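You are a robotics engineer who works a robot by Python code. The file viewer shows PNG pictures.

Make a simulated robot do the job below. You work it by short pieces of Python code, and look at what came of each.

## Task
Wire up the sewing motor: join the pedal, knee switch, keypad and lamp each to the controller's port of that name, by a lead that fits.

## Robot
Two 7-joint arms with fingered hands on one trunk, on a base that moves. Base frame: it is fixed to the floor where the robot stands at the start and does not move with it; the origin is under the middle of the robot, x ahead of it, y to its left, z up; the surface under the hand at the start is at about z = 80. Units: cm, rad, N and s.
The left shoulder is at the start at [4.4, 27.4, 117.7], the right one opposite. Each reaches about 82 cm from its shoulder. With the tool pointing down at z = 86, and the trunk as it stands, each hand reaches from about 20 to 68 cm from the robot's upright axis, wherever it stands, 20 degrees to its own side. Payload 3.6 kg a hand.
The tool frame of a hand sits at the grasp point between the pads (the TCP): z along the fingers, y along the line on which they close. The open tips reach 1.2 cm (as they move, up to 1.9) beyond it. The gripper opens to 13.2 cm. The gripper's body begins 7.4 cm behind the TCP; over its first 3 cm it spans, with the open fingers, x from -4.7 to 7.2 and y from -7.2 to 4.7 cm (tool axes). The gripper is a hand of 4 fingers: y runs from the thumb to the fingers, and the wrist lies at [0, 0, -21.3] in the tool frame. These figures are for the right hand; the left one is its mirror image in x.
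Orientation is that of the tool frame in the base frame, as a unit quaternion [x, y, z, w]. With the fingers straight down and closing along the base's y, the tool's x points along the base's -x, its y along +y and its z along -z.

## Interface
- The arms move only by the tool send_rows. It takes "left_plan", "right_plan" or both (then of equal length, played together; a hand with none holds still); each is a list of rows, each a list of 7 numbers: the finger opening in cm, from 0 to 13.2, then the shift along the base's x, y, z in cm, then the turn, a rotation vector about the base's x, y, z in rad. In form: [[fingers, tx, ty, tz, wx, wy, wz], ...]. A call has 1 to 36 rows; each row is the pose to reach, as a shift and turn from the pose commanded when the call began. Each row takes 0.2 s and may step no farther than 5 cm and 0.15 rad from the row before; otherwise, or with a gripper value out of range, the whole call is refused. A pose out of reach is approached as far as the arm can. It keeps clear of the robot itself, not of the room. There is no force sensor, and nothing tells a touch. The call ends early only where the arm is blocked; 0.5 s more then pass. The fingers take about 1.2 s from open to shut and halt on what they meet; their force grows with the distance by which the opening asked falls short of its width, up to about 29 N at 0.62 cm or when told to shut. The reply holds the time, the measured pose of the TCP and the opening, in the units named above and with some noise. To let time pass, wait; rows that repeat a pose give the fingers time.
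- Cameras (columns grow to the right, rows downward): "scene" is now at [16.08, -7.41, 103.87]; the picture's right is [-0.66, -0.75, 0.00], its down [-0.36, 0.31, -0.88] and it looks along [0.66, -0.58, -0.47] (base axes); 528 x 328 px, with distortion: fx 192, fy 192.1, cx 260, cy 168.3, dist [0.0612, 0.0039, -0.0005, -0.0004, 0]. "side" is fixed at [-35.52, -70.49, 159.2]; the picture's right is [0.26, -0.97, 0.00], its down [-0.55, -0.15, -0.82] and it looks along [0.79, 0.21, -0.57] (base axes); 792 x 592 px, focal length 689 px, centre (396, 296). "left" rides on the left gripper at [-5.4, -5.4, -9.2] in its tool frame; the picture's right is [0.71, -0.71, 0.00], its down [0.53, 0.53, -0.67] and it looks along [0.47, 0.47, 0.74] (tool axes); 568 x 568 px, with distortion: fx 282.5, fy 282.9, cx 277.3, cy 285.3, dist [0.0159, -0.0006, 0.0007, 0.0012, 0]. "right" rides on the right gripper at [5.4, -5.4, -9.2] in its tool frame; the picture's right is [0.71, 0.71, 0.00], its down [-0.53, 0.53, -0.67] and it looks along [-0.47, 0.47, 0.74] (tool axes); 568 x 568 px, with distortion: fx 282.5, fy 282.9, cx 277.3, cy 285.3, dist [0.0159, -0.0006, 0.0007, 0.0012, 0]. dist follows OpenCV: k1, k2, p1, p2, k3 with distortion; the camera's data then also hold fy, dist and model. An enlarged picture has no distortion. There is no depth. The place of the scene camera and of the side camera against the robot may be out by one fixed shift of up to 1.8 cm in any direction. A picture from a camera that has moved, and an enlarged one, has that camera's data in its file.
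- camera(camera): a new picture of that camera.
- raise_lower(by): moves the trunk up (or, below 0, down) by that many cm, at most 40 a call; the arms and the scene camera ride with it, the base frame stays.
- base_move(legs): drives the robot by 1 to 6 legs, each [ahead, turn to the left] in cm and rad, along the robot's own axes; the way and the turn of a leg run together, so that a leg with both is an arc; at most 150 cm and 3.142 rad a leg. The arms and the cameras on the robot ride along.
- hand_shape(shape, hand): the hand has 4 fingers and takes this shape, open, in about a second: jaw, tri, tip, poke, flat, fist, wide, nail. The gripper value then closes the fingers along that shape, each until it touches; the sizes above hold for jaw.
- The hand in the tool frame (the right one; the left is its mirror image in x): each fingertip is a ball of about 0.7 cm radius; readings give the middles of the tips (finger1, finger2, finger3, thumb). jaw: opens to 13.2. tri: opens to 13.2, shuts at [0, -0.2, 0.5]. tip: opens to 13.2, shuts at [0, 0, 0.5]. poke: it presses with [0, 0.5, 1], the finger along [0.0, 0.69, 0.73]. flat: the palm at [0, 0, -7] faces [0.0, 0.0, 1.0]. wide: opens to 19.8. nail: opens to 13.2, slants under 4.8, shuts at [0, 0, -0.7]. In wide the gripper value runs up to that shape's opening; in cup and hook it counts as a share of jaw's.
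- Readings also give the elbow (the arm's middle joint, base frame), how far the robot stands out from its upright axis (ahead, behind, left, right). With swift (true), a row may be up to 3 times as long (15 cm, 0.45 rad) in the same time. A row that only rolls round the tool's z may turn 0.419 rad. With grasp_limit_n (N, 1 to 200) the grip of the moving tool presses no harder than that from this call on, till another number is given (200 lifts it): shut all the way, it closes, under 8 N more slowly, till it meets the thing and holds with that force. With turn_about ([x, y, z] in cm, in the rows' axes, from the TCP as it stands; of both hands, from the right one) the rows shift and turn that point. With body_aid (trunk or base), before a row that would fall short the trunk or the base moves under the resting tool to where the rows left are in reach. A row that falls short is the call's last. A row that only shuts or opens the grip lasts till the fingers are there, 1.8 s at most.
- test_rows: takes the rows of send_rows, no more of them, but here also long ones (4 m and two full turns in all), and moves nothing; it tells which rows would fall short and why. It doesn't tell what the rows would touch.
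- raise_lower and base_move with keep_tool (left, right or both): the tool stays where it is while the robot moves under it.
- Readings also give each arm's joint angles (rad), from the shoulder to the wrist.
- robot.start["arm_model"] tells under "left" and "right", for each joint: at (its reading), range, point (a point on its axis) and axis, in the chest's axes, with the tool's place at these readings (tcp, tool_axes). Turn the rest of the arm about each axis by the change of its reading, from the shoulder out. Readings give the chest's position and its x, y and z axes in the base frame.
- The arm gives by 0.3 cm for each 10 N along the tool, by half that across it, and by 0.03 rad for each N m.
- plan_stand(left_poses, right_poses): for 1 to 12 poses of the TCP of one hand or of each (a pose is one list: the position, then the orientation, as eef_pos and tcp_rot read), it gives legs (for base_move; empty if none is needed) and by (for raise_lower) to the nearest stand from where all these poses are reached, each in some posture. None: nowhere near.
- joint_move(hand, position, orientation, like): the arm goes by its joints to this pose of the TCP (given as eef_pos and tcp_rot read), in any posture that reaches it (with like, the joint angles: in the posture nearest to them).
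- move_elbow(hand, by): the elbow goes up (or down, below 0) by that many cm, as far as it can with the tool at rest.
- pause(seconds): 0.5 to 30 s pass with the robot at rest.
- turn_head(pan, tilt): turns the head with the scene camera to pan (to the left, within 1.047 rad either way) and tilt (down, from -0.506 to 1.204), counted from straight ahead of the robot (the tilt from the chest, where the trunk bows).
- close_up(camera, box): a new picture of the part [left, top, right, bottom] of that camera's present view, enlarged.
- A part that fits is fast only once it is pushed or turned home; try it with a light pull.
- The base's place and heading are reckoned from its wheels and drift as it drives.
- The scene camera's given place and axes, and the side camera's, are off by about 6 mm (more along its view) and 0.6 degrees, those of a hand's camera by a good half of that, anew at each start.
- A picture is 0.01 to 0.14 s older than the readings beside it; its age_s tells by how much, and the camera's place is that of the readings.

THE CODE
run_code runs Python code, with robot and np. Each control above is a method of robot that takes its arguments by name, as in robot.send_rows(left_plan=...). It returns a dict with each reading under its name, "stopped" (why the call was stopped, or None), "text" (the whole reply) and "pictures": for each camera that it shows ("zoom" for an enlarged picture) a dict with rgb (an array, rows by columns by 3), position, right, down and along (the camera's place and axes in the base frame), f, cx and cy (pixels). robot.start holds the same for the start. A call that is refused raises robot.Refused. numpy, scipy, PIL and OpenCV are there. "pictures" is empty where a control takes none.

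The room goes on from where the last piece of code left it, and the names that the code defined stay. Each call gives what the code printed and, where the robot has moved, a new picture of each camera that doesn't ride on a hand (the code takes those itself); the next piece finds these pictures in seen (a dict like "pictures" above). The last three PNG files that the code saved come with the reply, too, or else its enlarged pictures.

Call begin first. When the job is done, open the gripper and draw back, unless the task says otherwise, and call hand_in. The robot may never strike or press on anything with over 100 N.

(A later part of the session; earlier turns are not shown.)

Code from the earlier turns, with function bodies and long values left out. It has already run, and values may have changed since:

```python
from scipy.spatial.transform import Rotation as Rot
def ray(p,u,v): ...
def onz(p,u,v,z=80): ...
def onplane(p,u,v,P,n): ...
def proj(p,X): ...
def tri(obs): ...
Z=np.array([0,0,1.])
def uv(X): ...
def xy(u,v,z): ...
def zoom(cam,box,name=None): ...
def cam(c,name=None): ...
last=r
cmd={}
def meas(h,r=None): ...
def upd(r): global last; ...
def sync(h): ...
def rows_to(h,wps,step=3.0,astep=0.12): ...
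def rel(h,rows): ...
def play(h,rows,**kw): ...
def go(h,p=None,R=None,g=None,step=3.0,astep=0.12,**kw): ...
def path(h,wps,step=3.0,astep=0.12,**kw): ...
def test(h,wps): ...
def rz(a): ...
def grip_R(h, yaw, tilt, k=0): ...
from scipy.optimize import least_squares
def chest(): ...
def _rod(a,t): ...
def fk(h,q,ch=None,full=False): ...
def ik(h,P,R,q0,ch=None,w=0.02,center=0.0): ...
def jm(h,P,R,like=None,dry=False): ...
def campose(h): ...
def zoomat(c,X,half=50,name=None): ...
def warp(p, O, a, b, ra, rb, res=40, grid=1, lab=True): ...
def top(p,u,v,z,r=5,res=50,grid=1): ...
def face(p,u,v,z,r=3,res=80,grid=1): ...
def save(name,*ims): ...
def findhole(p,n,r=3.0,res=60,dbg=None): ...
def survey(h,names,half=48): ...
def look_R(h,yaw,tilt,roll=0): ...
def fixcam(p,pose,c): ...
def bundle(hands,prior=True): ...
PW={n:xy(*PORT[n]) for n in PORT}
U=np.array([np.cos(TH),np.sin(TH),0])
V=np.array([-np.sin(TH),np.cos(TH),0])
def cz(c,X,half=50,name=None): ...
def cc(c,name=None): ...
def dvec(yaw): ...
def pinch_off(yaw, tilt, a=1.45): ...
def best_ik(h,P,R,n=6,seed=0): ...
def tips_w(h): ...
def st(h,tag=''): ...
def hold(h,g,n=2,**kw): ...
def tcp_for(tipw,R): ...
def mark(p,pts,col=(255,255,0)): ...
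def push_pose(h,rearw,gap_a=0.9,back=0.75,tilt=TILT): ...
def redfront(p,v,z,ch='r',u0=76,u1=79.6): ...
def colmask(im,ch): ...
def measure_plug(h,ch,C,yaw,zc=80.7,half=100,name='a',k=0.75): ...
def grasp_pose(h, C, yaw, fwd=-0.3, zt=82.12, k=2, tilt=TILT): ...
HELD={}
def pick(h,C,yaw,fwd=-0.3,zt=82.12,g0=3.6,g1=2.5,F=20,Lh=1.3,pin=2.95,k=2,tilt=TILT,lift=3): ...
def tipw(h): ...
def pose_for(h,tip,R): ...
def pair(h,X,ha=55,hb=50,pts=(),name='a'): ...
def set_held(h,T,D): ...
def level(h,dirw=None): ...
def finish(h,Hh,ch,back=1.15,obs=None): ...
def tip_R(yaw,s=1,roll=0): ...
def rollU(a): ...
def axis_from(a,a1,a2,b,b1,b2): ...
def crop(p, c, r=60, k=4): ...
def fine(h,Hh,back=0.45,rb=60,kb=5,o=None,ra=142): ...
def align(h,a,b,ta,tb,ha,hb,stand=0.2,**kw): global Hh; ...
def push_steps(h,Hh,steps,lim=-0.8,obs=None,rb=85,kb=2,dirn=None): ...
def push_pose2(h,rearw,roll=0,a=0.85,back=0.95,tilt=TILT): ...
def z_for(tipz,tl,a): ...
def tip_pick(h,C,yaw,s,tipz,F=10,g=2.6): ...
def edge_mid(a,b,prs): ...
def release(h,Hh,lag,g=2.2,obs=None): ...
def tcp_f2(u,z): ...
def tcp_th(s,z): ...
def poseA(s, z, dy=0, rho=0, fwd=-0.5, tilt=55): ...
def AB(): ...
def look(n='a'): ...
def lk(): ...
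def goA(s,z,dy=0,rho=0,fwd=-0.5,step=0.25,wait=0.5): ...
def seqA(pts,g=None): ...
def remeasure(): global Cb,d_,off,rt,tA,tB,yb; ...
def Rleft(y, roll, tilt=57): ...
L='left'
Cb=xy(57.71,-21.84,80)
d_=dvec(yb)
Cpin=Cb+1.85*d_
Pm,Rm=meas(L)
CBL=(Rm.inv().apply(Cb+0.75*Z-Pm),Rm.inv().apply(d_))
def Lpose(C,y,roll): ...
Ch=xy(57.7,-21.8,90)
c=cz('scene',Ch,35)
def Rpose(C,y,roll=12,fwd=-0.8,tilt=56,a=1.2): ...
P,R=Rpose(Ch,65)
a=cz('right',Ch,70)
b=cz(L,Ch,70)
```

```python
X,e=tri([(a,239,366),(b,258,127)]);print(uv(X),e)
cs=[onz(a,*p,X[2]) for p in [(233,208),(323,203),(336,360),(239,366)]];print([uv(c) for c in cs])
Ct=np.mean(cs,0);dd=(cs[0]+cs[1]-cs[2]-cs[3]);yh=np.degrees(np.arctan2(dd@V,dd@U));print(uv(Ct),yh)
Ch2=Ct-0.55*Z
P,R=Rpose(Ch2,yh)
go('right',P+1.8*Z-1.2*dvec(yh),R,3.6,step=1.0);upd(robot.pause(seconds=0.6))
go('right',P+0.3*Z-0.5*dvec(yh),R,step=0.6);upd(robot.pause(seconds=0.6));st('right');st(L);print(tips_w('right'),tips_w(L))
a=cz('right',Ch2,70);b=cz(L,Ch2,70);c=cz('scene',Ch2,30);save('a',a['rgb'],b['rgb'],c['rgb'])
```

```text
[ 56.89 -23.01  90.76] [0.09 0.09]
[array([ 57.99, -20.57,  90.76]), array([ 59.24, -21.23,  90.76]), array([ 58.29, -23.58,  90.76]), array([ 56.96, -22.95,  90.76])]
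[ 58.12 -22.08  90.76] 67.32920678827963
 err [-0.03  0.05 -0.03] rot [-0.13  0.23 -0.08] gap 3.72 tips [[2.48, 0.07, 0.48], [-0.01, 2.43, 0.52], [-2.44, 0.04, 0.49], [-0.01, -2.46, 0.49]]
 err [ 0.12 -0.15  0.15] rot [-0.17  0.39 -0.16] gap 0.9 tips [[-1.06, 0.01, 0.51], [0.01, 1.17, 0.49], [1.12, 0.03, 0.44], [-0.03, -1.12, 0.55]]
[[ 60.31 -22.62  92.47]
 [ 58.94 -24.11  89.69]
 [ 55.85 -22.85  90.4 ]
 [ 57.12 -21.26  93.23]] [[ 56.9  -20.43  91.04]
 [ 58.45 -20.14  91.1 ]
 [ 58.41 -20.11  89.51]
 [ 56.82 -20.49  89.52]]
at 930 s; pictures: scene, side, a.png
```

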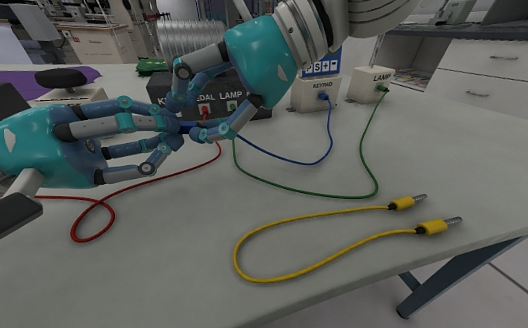

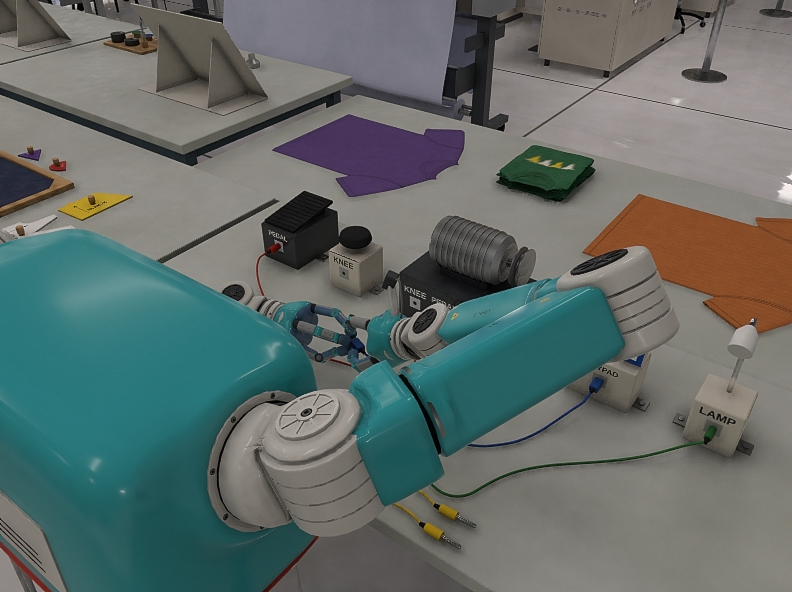

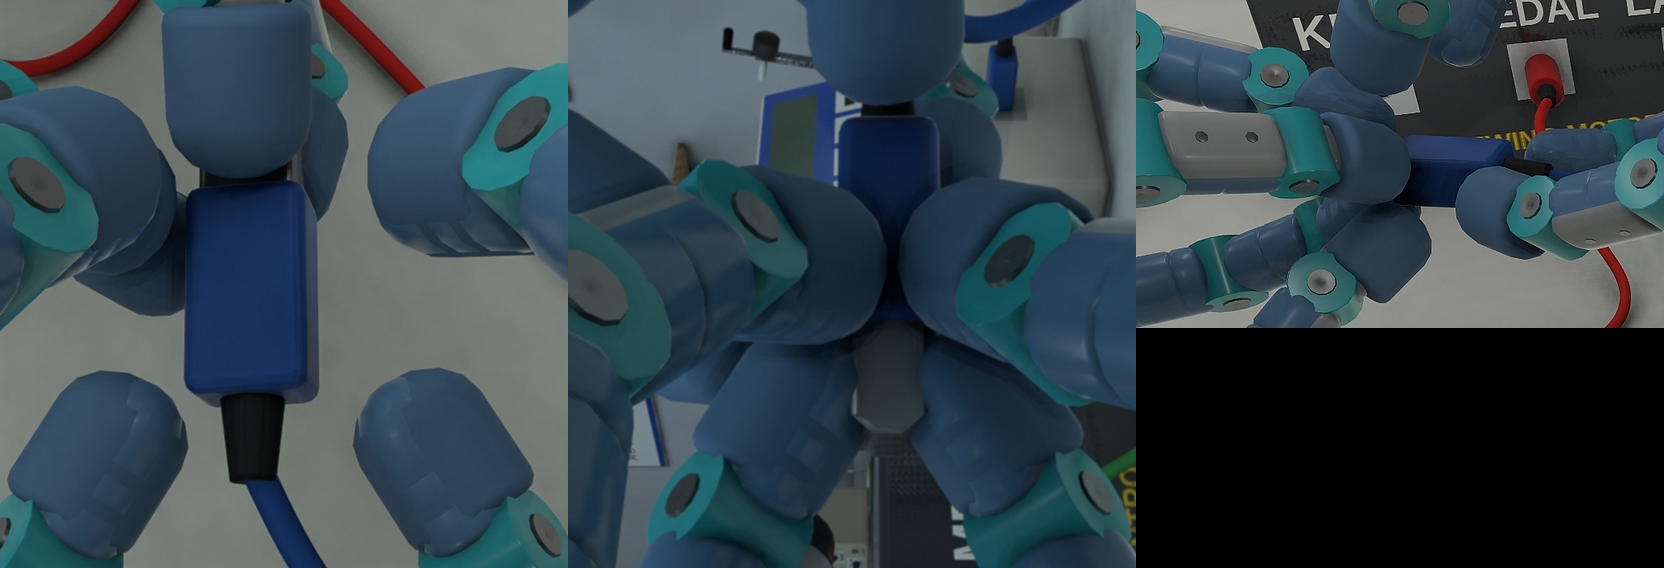

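```python
dh=dvec(yh);lf=dvec(yh+90)
go('right',cmd['right'][0]+0.52*dh+0.25*lf-0.2*Z,step=0.3);upd(robot.pause(seconds=0.6));st('right');print(tips_w('right'))
a=cz('right',Ch2,70);b=cz(L,Ch2,70)
hold('right',2.7,3,grasp_limit_n=22);upd(robot.pause(seconds=0.5));print(tips_w('right'))
a2=cz('right',Ch2,70);b2=cz(L,Ch2,70);c=cz('scene',Ch2,30);save('a',a['rgb'],b['rgb']);save('b',a2['rgb'],b2['rgb'],c['rgb'])
```

```text
err [-0.1   0.06  0.  ] rot [-0.13  0.23 -0.08] gap 3.73 tips [[2.48, 0.07, 0.48], [-0.01, 2.43, 0.52], [-2.44, 0.04, 0.49], [-0.01, -2.46, 0.49]]
[[ 60.2  -22.03  92.3 ]
 [ 58.83 -23.52  89.52]
 [ 55.74 -22.26  90.23]
 [ 57.01 -20.67  93.06]]
[[ 59.7  -22.    92.16]
 [ 58.66 -23.34  89.82]
 [ 56.05 -22.27  90.35]
 [ 57.14 -20.89  92.7 ]]
at 934 s; pictures: scene, side, a.png, b.png
```

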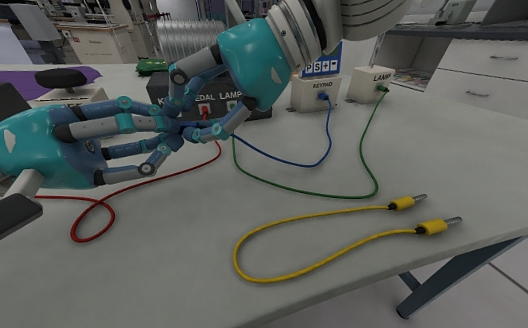

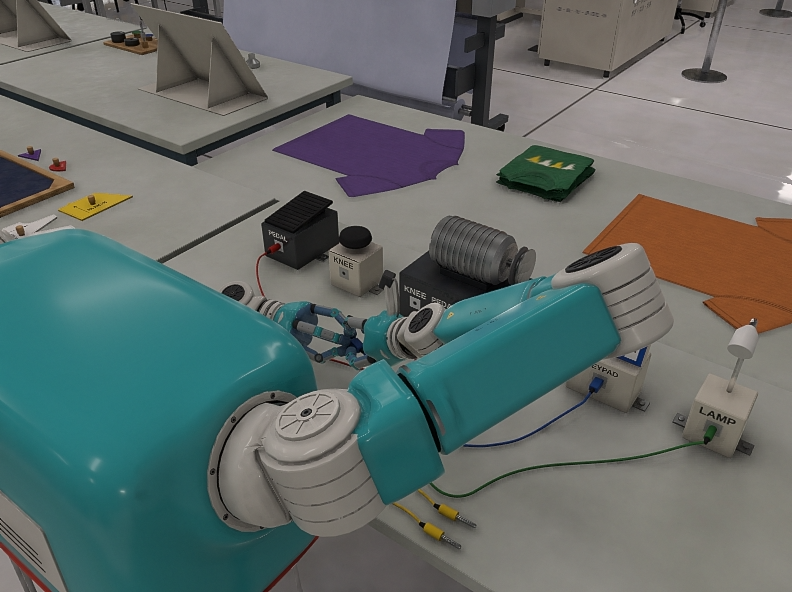

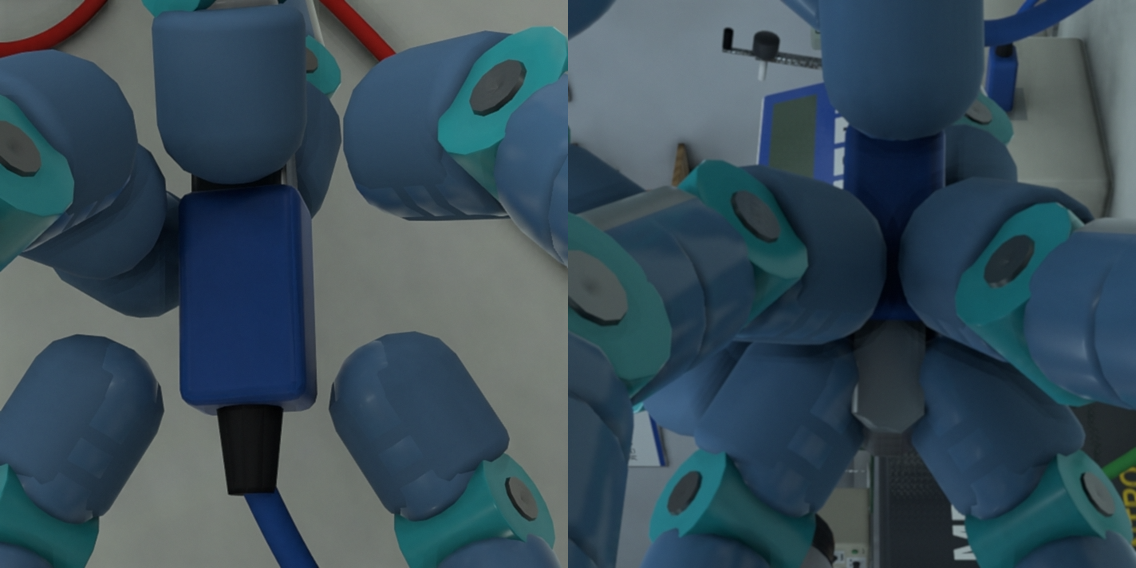

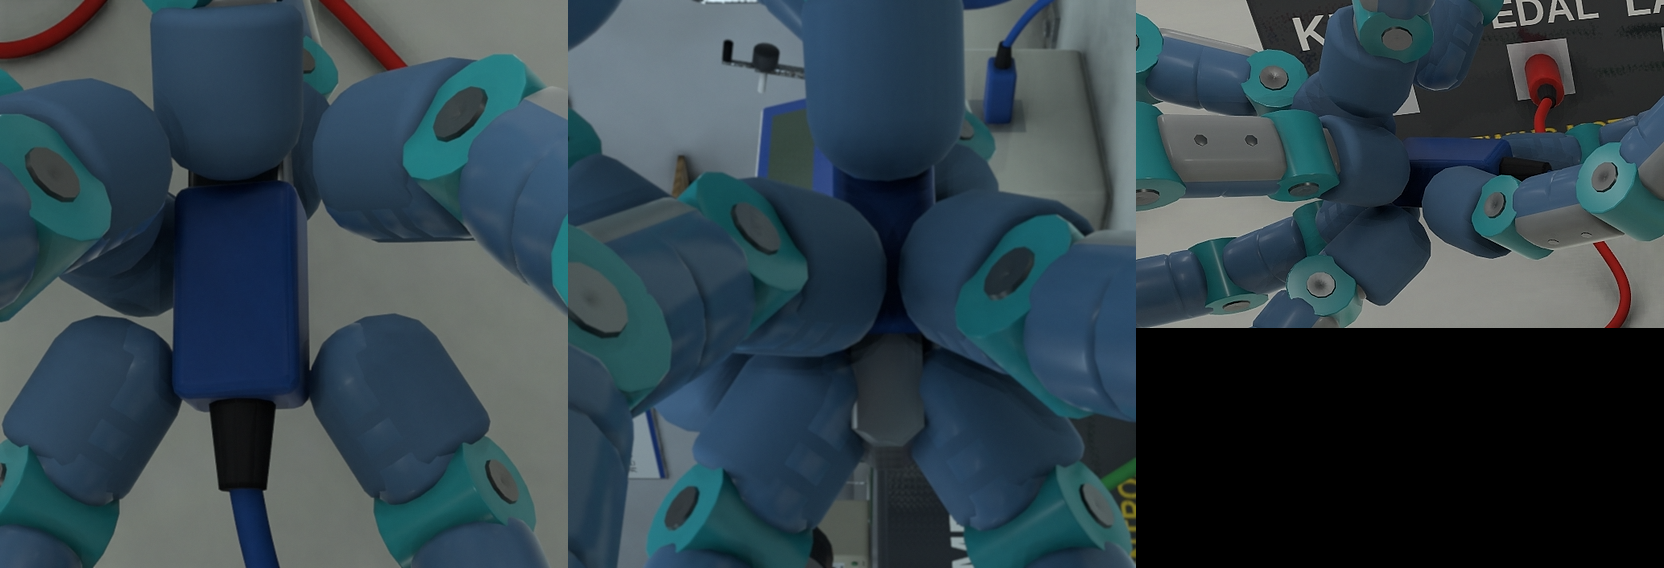

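```python
go('right',cmd['right'][0]+0.12*dh+0.03*Z,step=0.3);upd(robot.pause(seconds=0.5))
hold('right',1.85,4,grasp_limit_n=22);upd(robot.pause(seconds=0.5));st('right');st(L);print(tips_w('right'))
a2=cz('right',Ch2,70);b2=cz(L,Ch2,70);c=cz('scene',Ch2,30);save('b',a2['rgb'],b2['rgb'],c['rgb'])
```

```text
err [ 0.01  0.03 -0.02] rot [-0.13  0.23 -0.08] gap 2.24 tips [[0.34, -0.01, -0.29], [-0.04, 1.6, 0.43], [-1.5, 0.01, 0.42], [-0.01, -0.79, 0.02]]
 err [ 0.21 -0.06  0.17] rot [-0.15  0.31 -0.09] gap 0.9 tips [[-1.06, 0.01, 0.51], [-0.01, 1.19, 0.57], [1.12, 0.03, 0.44], [-0.03, -1.12, 0.55]]
[[ 58.23 -22.64  91.88]
 [ 58.64 -23.02  90.17]
 [ 56.73 -22.17  90.7 ]
 [ 57.69 -21.95  92.12]]
at 937 s; pictures: scene, side, b.png
```

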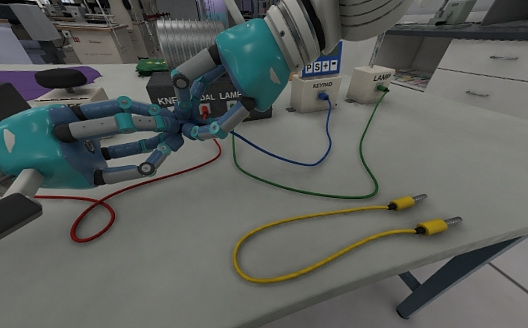

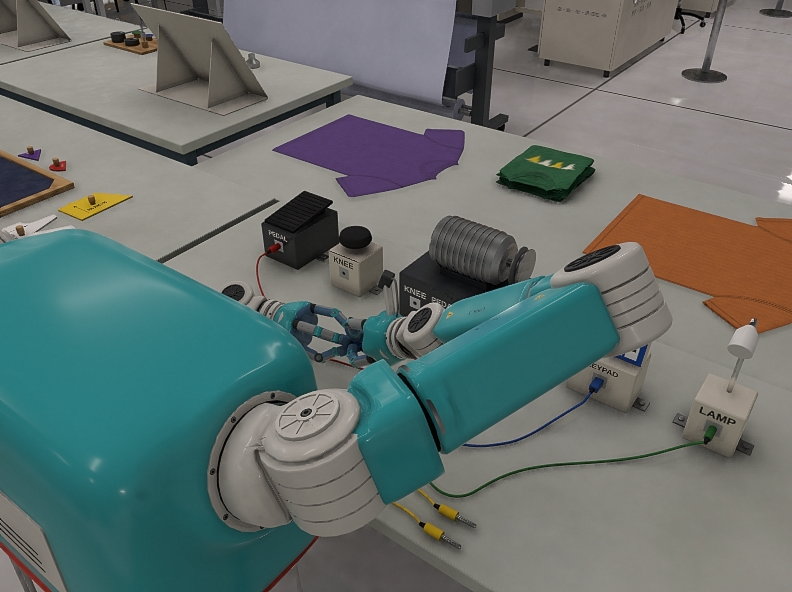

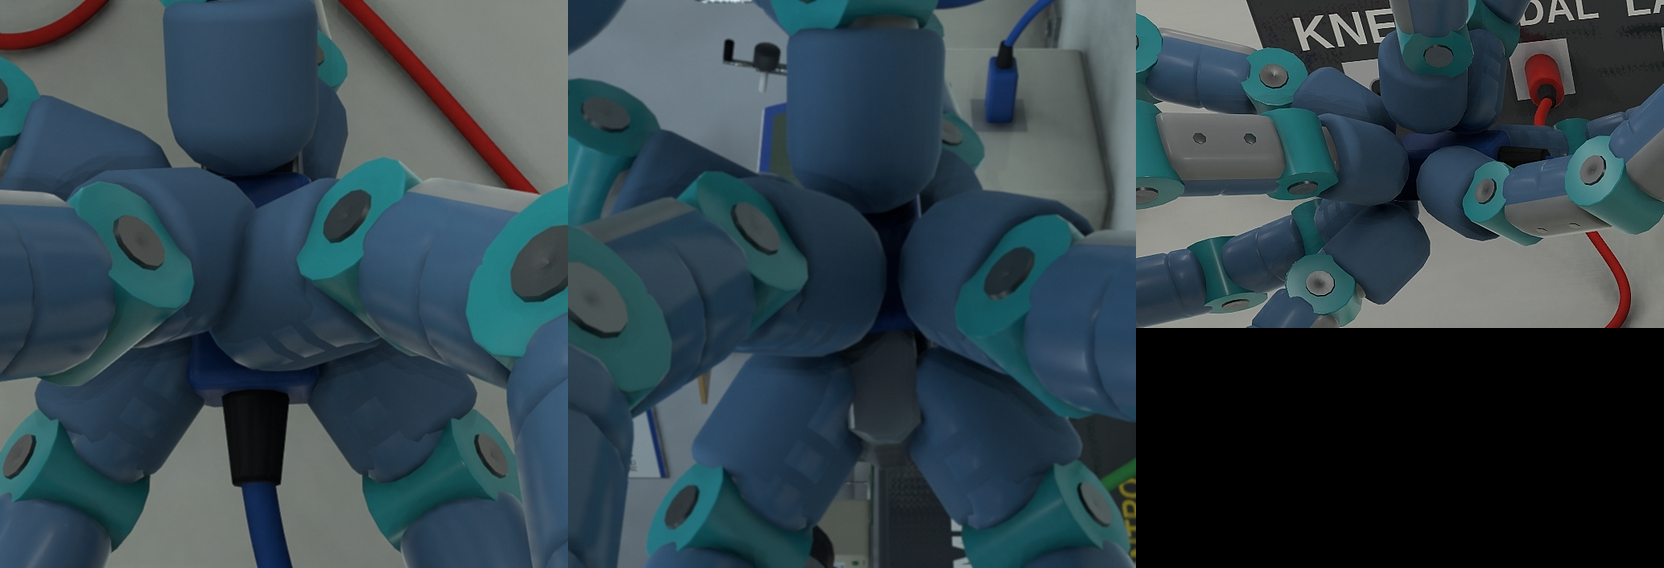

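```python
Pm,Rm=meas('right');HELD['right']=(Rm.inv().apply(Ch2+2.65*dh-Pm),Rm.inv().apply(dh))
P,R=cmd[L][:2]
play(L,[(P,R,2.5)]*3,grasp_limit_n=30);upd(robot.pause(seconds=0.6));st(L)
go(L,P+2.5*dh,step=0.6);upd(robot.pause(seconds=0.3))
go(L,P+6*dh+1*Z,g=7,step=1.5);upd(robot.pause(seconds=0.6));st('right')
a2=cz('right',Ch2,70);b2=cz(L,Ch2,60);c=cz('scene',Ch2,30);save('b',a2['rgb'],b2['rgb'],c['rgb'])
```

```text
err [ 0.2  -0.06  0.14] rot [-0.    0.11 -0.33] gap 2.47 tips [[-1.92, -0.01, 0.48], [0.06, 1.92, 0.5], [1.92, 0.05, 0.54], [0.04, -1.85, 0.53]]
Traceback (most recent call last):
  File "code143", line 4, in <module>
    go(L,P+2.5*dh,step=0.6);upd(robot.pause(seconds=0.3))
                                ~~~~~~~~~~~^^^^^^^^^^^^^
Refused: 0.3 is not a number from 0.5 to 30
at 941 s; pictures: scene, side
```

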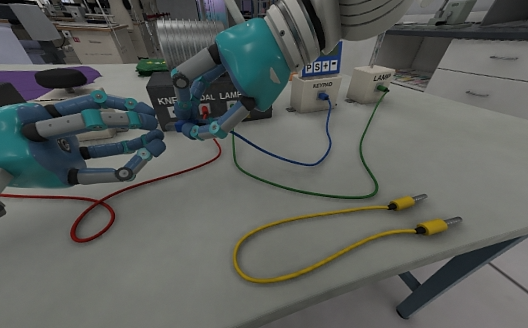

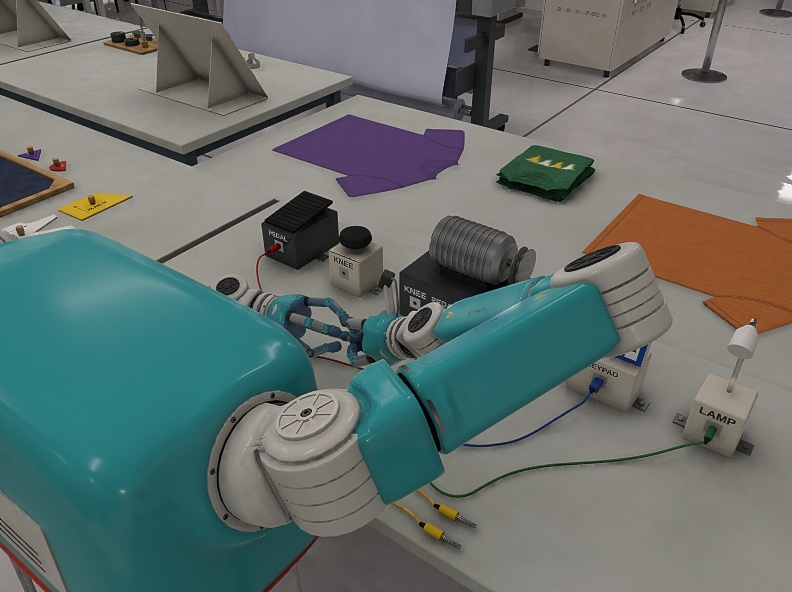

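```python
go(L,P+6*dh+1*Z,g=7,step=1.5);upd(robot.pause(seconds=0.6));st('right')
a2=cz('right',Ch2,70);b2=cz(L,Ch2,60);c=cz('scene',Ch2,30);save('b',a2['rgb'],b2['rgb'],c['rgb'])
```

```text
err [0.02 0.04 0.01] rot [-0.13  0.23 -0.08] gap 2.24 tips [[0.34, -0.01, -0.29], [-0.04, 1.6, 0.43], [-1.5, 0.01, 0.42], [-0.01, -0.79, 0.02]]
at 943 s; pictures: scene, side, b.png
```

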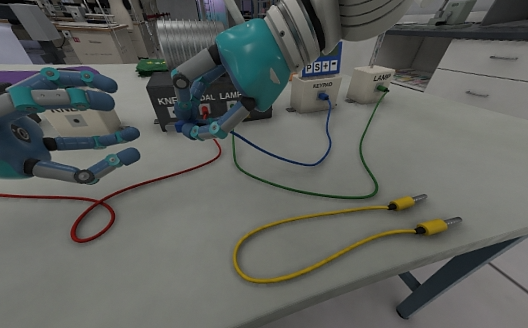

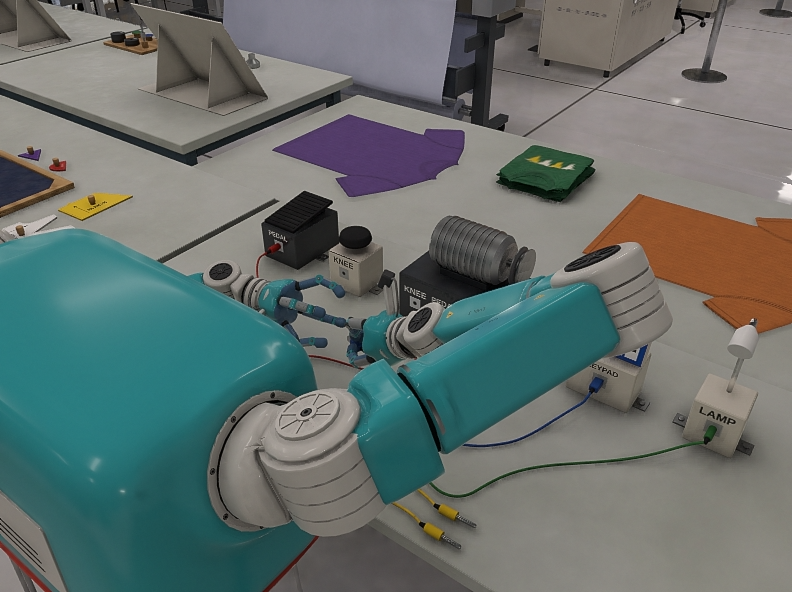

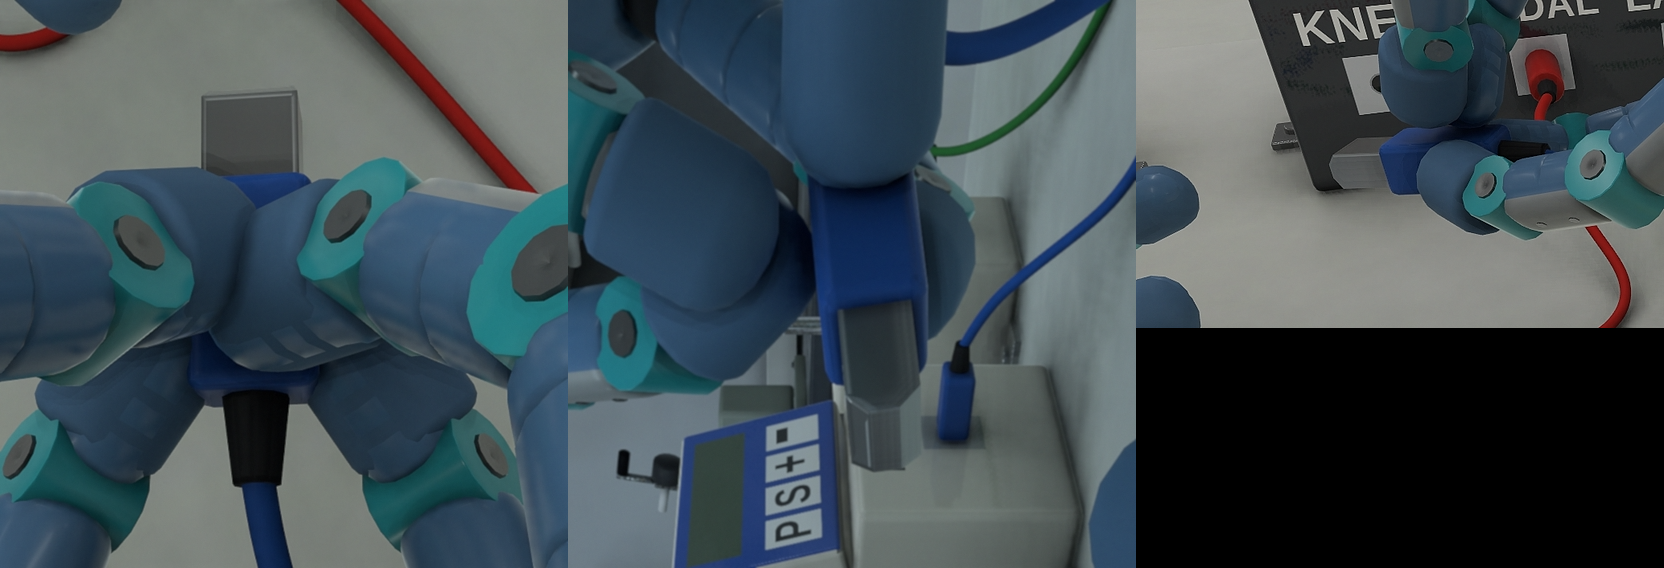

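```python
h='right'
go(L,xy(60,-8,99),step=2)
Rob=grip_R(L,-77,27,0);print(np.degrees((Rob*cmd[L][1].inv()).magnitude()))
go(L,xy(62,-8,99),Rob,g=10);print(last['left_joint angles'])
Hh=PW['KEYPAD'].copy()
def Rr(y,roll=12,tilt=56): return Rot.from_rotvec(dvec(y)*np.radians(roll))*grip_R(h,y,tilt,2)
for tip,y in [(xy(65,-26,89),45),(xy(71,-33,87),18),(Hh-3*U+0.5*Z,0)]:
    go(h,pose_for(h,tip,Rr(y)),Rr(y),step=1.5,astep=0.08);print(last['right_joint angles'])
go(L,xy(68,-20,93),g=13.2);upd(robot.pause(seconds=0.8));st(h);print(last['left_joint angles'])
T,D=tipw(h);a,b=pair(h,Hh-2.2*U,60,48,[T,Hh])
```

```text
104.47751218592994
[1.073, 0.888, -0.682, 1.908, 1.541, -1.497, -0.997]
[1.756, 0.871, -2.122, 2.112, -0.286, -0.513, -1.55]
[1.728, 0.81, -2.152, 2.07, -0.01, -0.864, -1.487]
[1.686, 0.719, -2.124, 1.885, 0.215, -0.991, -1.442]
 err [ 0.02 -0.01  0.08] rot [0.35 0.23 0.11] gap 2.24 tips [[0.34, -0.01, -0.29], [-0.04, 1.6, 0.43], [-1.5, 0.01, 0.42], [-0.01, -0.79, 0.02]]
[1.196, 0.513, -0.866, 1.504, 1.342, -1.384, -1.038]
at 954 s; pictures: scene, side, a.png
```

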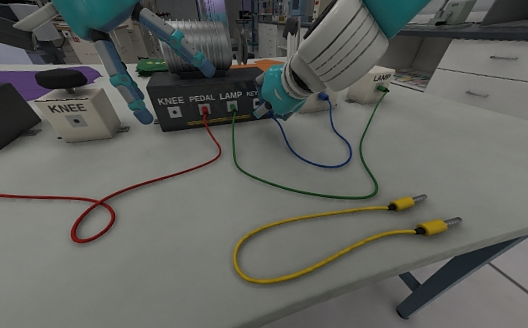

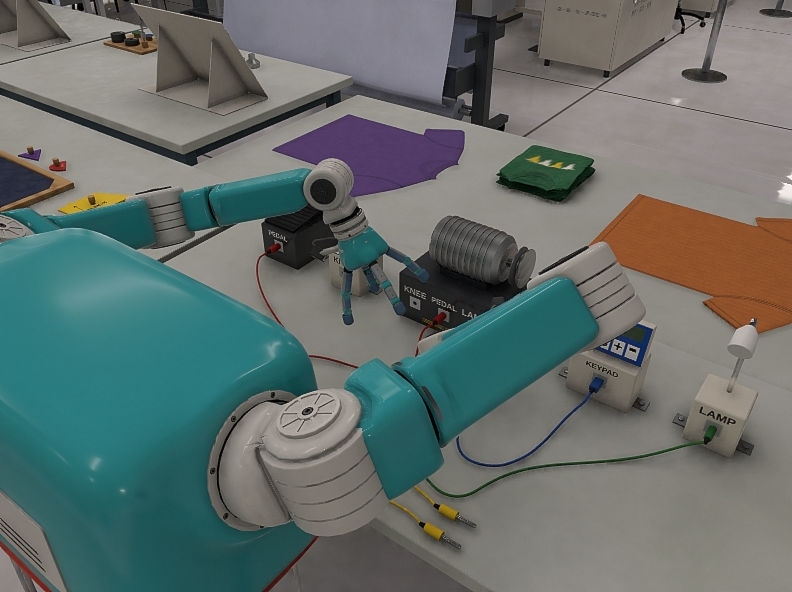

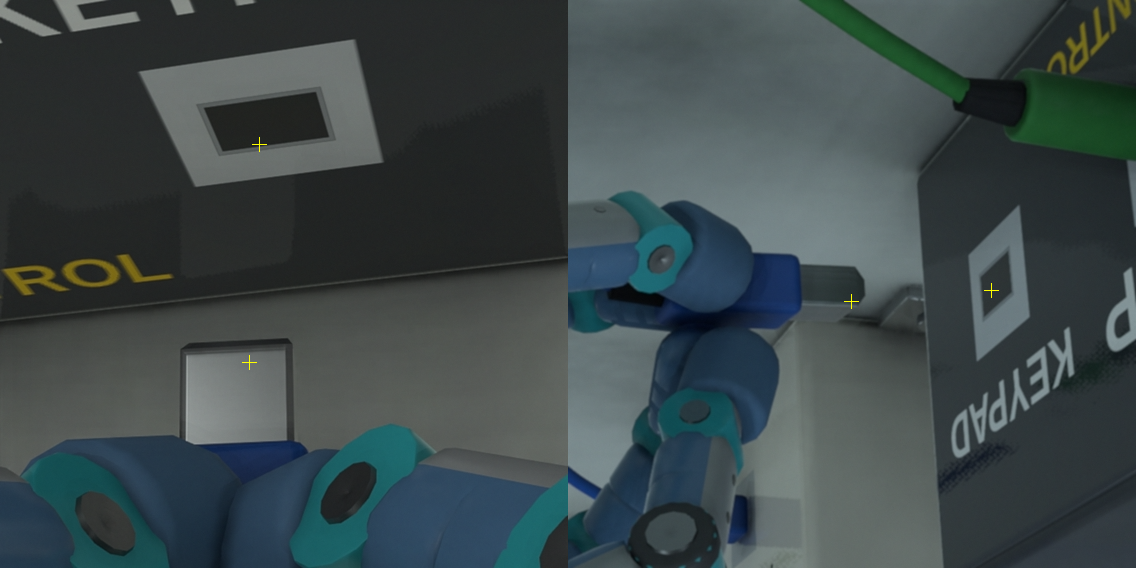

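```python
X=T-0.7*U
a=cz(h,X,48);b=cz(L,X,48)
a=crop(a,proj(a,X),142,3);b=crop(b,proj(b,X),71,8);save('a',a['rgb'],b['rgb']);print(a['rgb'].shape,b['rgb'].shape)
```

```text
(852, 852, 3) (1136, 1136, 3)
at 954 s; pictures: a.png
```

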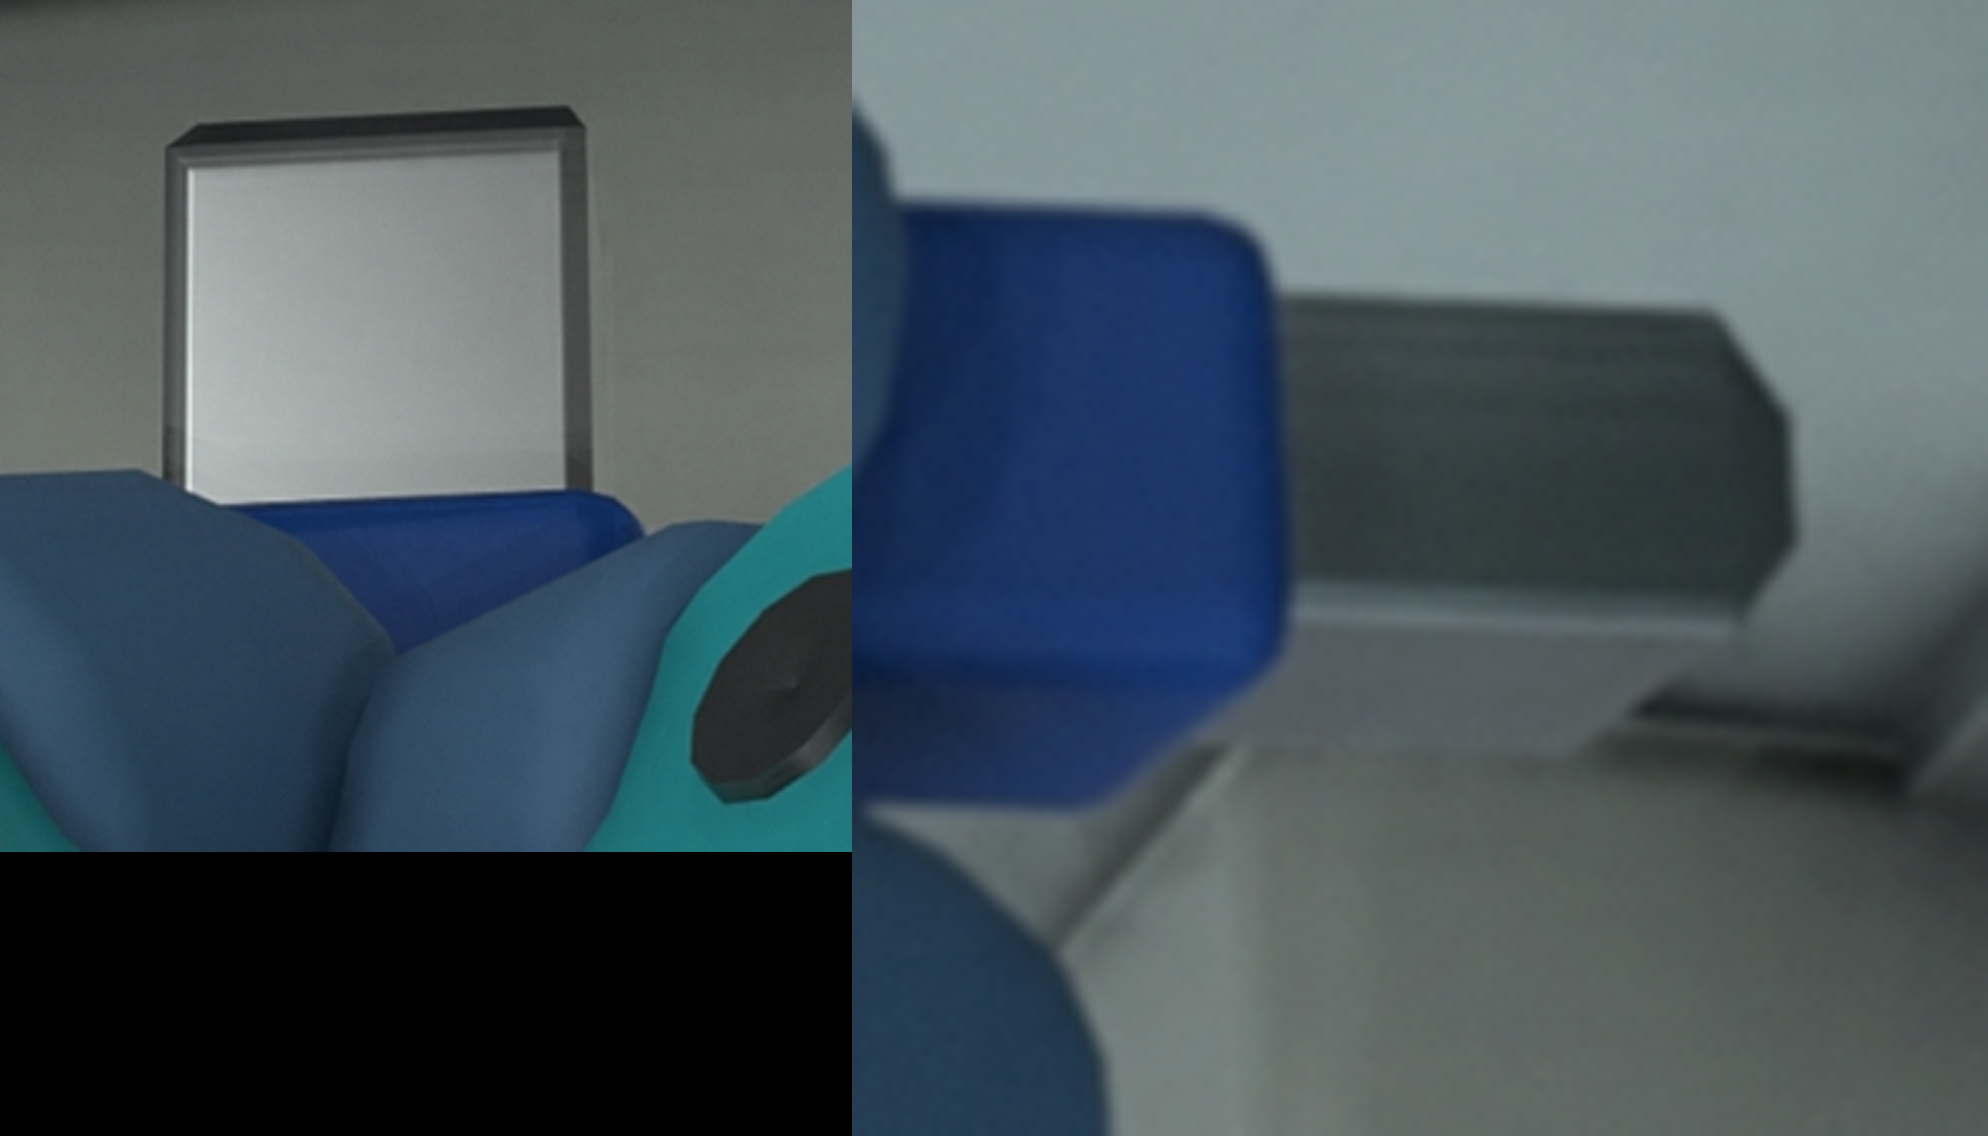

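```python
def nrm(p,p1,p2):
    n=np.cross(ray(p,*p1)[1],ray(p,*p2)[1]);return n/np.linalg.norm(n)
o=852
cD=[nrm(a,(189,167),(187,490)),nrm(a,(560,152),(567,488)),nrm(b,(1300-o,612),(1730-o,628)),nrm(b,(1285-o,294),(1715-o,312)),nrm(b,(905-o,202),(1200-o,212))]
cW=[nrm(a,(189,167),(560,152)),nrm(a,(220,505),(590,490)),nrm(b,(1735-o,630),(1580-o,752)),nrm(b,(1275-o,672),(1095-o,808))]
cN=[nrm(b,(1275-o,290),(1292-o,600))]
def res(rv):
    Q=Rot.from_rotvec(rv[0]*U+rv[1]*V+rv[2]*Z)
    return [n@Q.apply(U) for n in cD]+[n@Q.apply(V) for n in cW]+[0.5*n@Q.apply(Z) for n in cN]
s=least_squares(res,[0,0,0]);print('roll,pitch(down+),yaw',np.degrees(s.x),np.degrees(s.fun))
A1,e1=tri([(a,189,167),(b,1735-o,630)]);A2,e2=tri([(a,560,152),(b,1580-o,752)]);print(uv(A1),e1,uv(A2),e2)
```

```text
roll,pitch(down+),yaw [8.17 3.63 0.77] [-0.03 -0.17 -0.2  -0.17  0.33  0.31  0.04 -0.84  0.65  0.11]
[ 76.31 -36.78  85.43] [0.06 0.06] [ 76.3  -37.83  85.31] [0.06 0.06]
at 954 s; pictures: none, as the robot has not moved
```

```python
rv=np.radians([7.6,3.6,0.8]);Q=Rot.from_rotvec(rv[0]*U+rv[1]*V+rv[2]*Z)
T=(A1+A2)/2+0.22*Q.apply(U)-0.4*Q.apply(Z);set_held(h,T,Q.apply(U));print(uv(T))
Rn=Q.inv()*cmd[h][1]
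go(h,pose_for(h,Hh-2*U+0.15*Z,Rn),Rn,step=0.8,astep=0.05)
go(h,pose_for(h,Hh-0.8*U+0.15*Z,Rn),Rn,step=0.5);upd(robot.pause(seconds=0.8));st(h)
a,b=fine(h,Hh,back=0.6,rb=100,kb=4,ra=200)
```

```text
[ 76.5  -37.25  84.96]
 err [-0.03  0.07 -0.07] rot [0.3  0.5  0.06] gap 2.24 tips [[0.34, -0.01, -0.29], [-0.04, 1.6, 0.43], [-1.5, 0.01, 0.42], [-0.01, -0.79, 0.02]]
b starts at x = 800
at 957 s; pictures: scene, side, a.png
```

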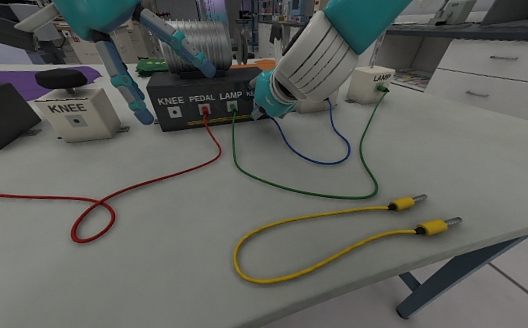

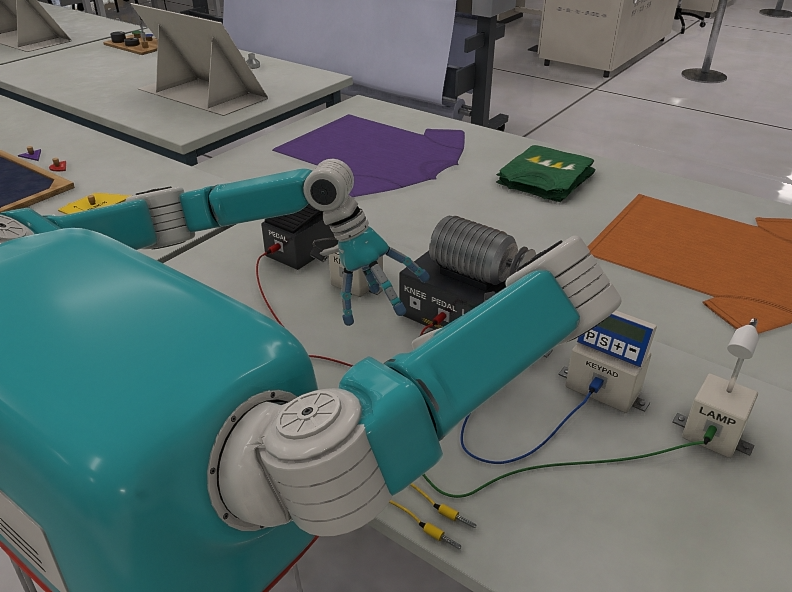

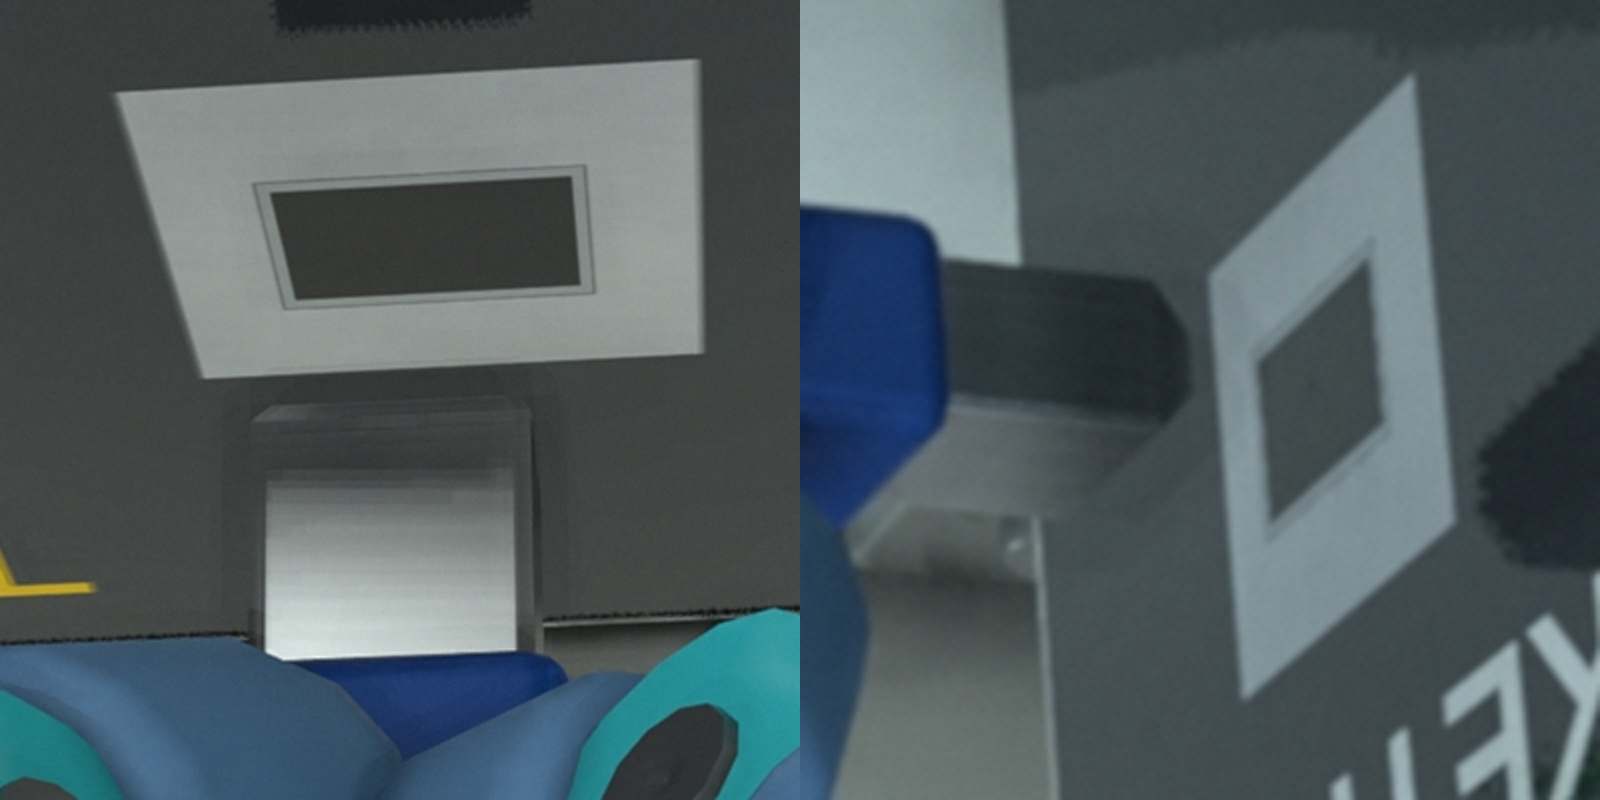

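```python
o=800
Hh=edge_mid(a,b,[((271,193),(1383-o,426)),((572,177),(1270-o,527)),((580,286),(1259-o,361)),((296,300),(1367-o,262))])
Tt=edge_mid(a,b,[((256,421),(1163-o,420)),((529,406),(1072-o,514))])
T=Tt+0.2*U-0.39*Z;print(uv(Hh),uv(T),uv(Hh-T));set_held(h,T,U)
go(h,cmd[h][0]+(Hh-T)-0.2*U,step=0.4);upd(robot.pause(seconds=0.8));st(h)
a,b=fine(h,Hh,back=0.4,rb=100,kb=4,ra=200)
```

```text
[[79.55, -36.86, 84.82], [79.56, -38.18, 84.8], [79.57, -38.17, 83.87], [79.54, -36.85, 83.92]]
[[78.37, -36.82, 84.92], [78.39, -37.98, 84.93]]
[ 79.56 -37.51  84.35] [ 78.58 -37.4   84.54] [ 0.97 -0.12 -0.18]
 err [ 0.06 -0.01  0.  ] rot [0.3  0.5  0.06] gap 2.24 tips [[0.34, -0.01, -0.29], [-0.04, 1.6, 0.43], [-1.5, 0.01, 0.42], [-0.01, -0.79, 0.02]]
b starts at x = 800
at 959 s; pictures: scene, side, a.png
```

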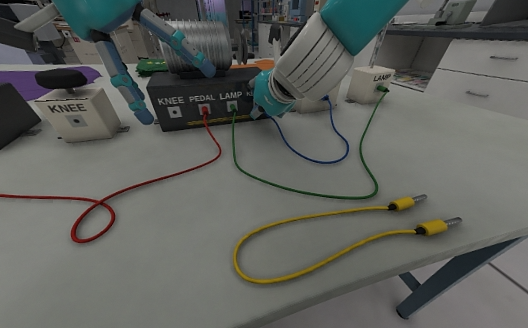

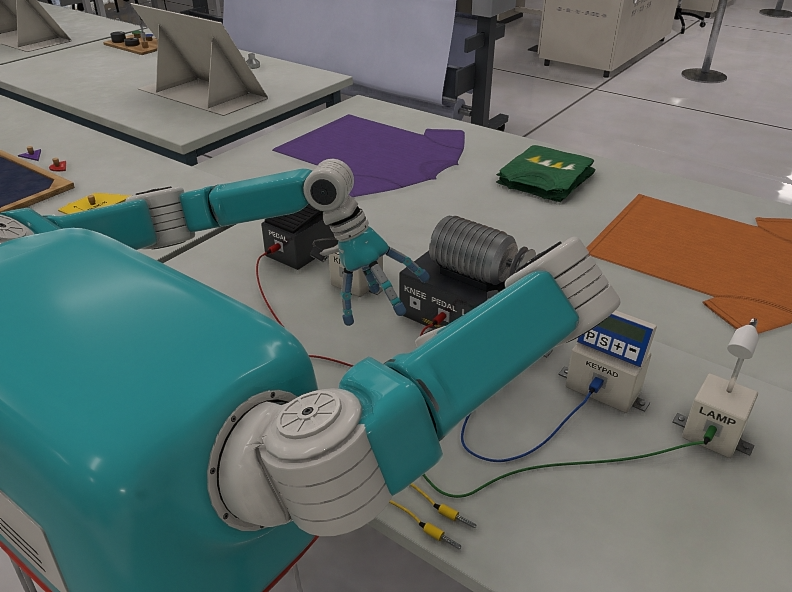

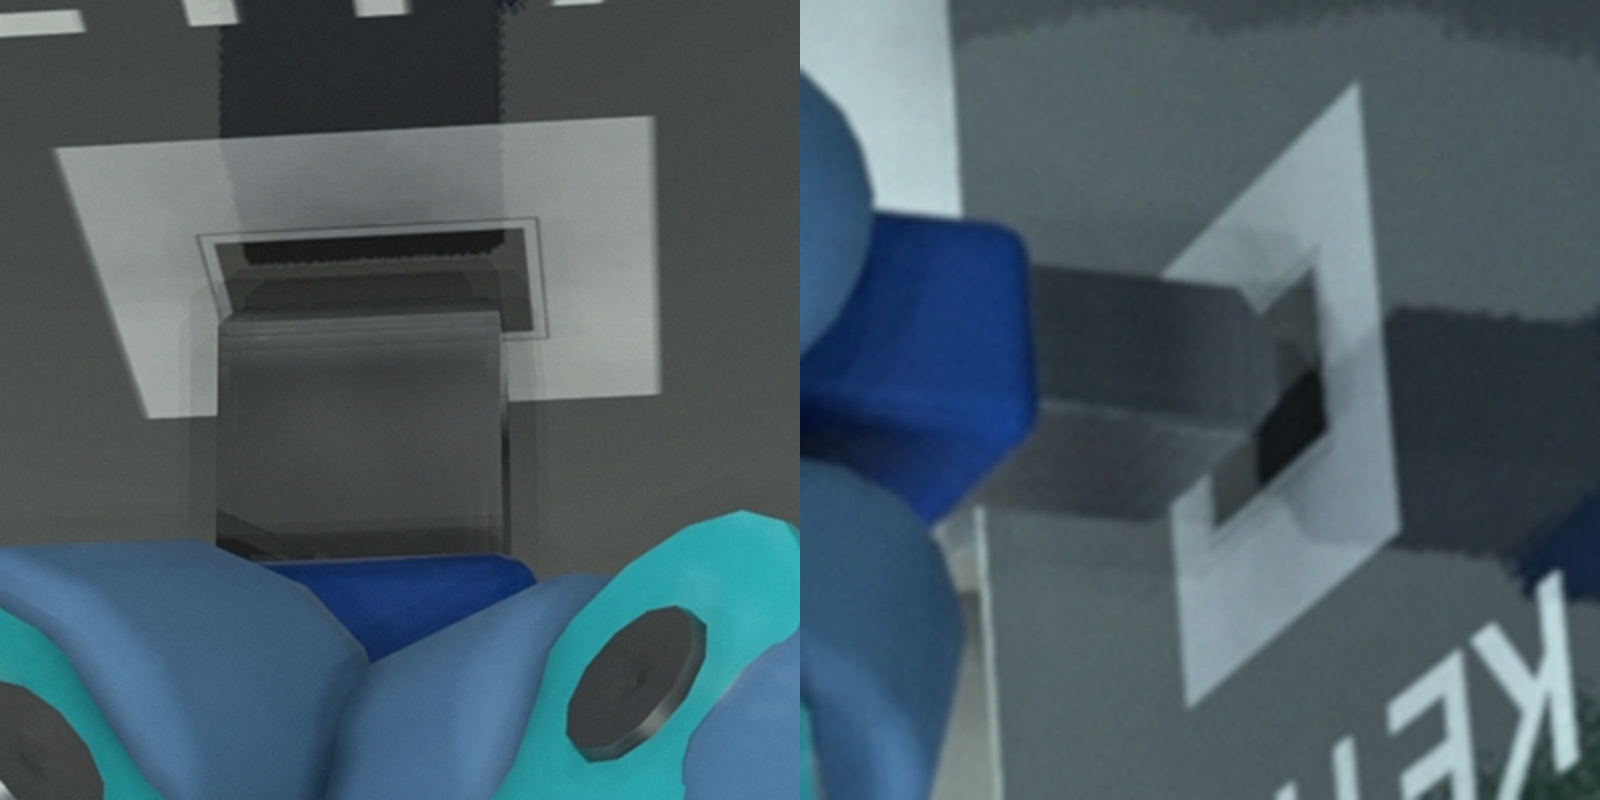

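```python
hold(h,1.85,3,grasp_limit_n=28);upd(robot.pause(seconds=0.5));st(h)
go(h,cmd[h][0]-0.025*V)
push_steps(h,Hh,[0.25,0.25,0.3,0.3,0.25,0.2,0.15,0.15],lim=-0.8)
```

```text
err [ 0.08 -0.01  0.01] rot [0.3  0.5  0.06] gap 2.24 tips [[0.34, -0.01, -0.29], [-0.04, 1.6, 0.43], [-1.5, 0.01, 0.42], [-0.01, -0.79, 0.02]]
0.25 err [-0.06  0.03 -0.05] u 76.31
0.25 err [-0.05  0.11 -0.06] u 76.57
0.3 err [-0.02 -0.02 -0.11] u 76.91
0.3 err [-0.13  0.06 -0.1 ] u 77.09
0.25 err [-0.37 -0.03 -0.07] u 77.1
0.2 err [-0.49  0.09 -0.11] u 77.18
0.15 err [-0.59  0.1  -0.11] u 77.23
0.15 err [-0.64  0.12 -0.1 ] u 77.33
at 969 s; pictures: scene, side, a.png
```

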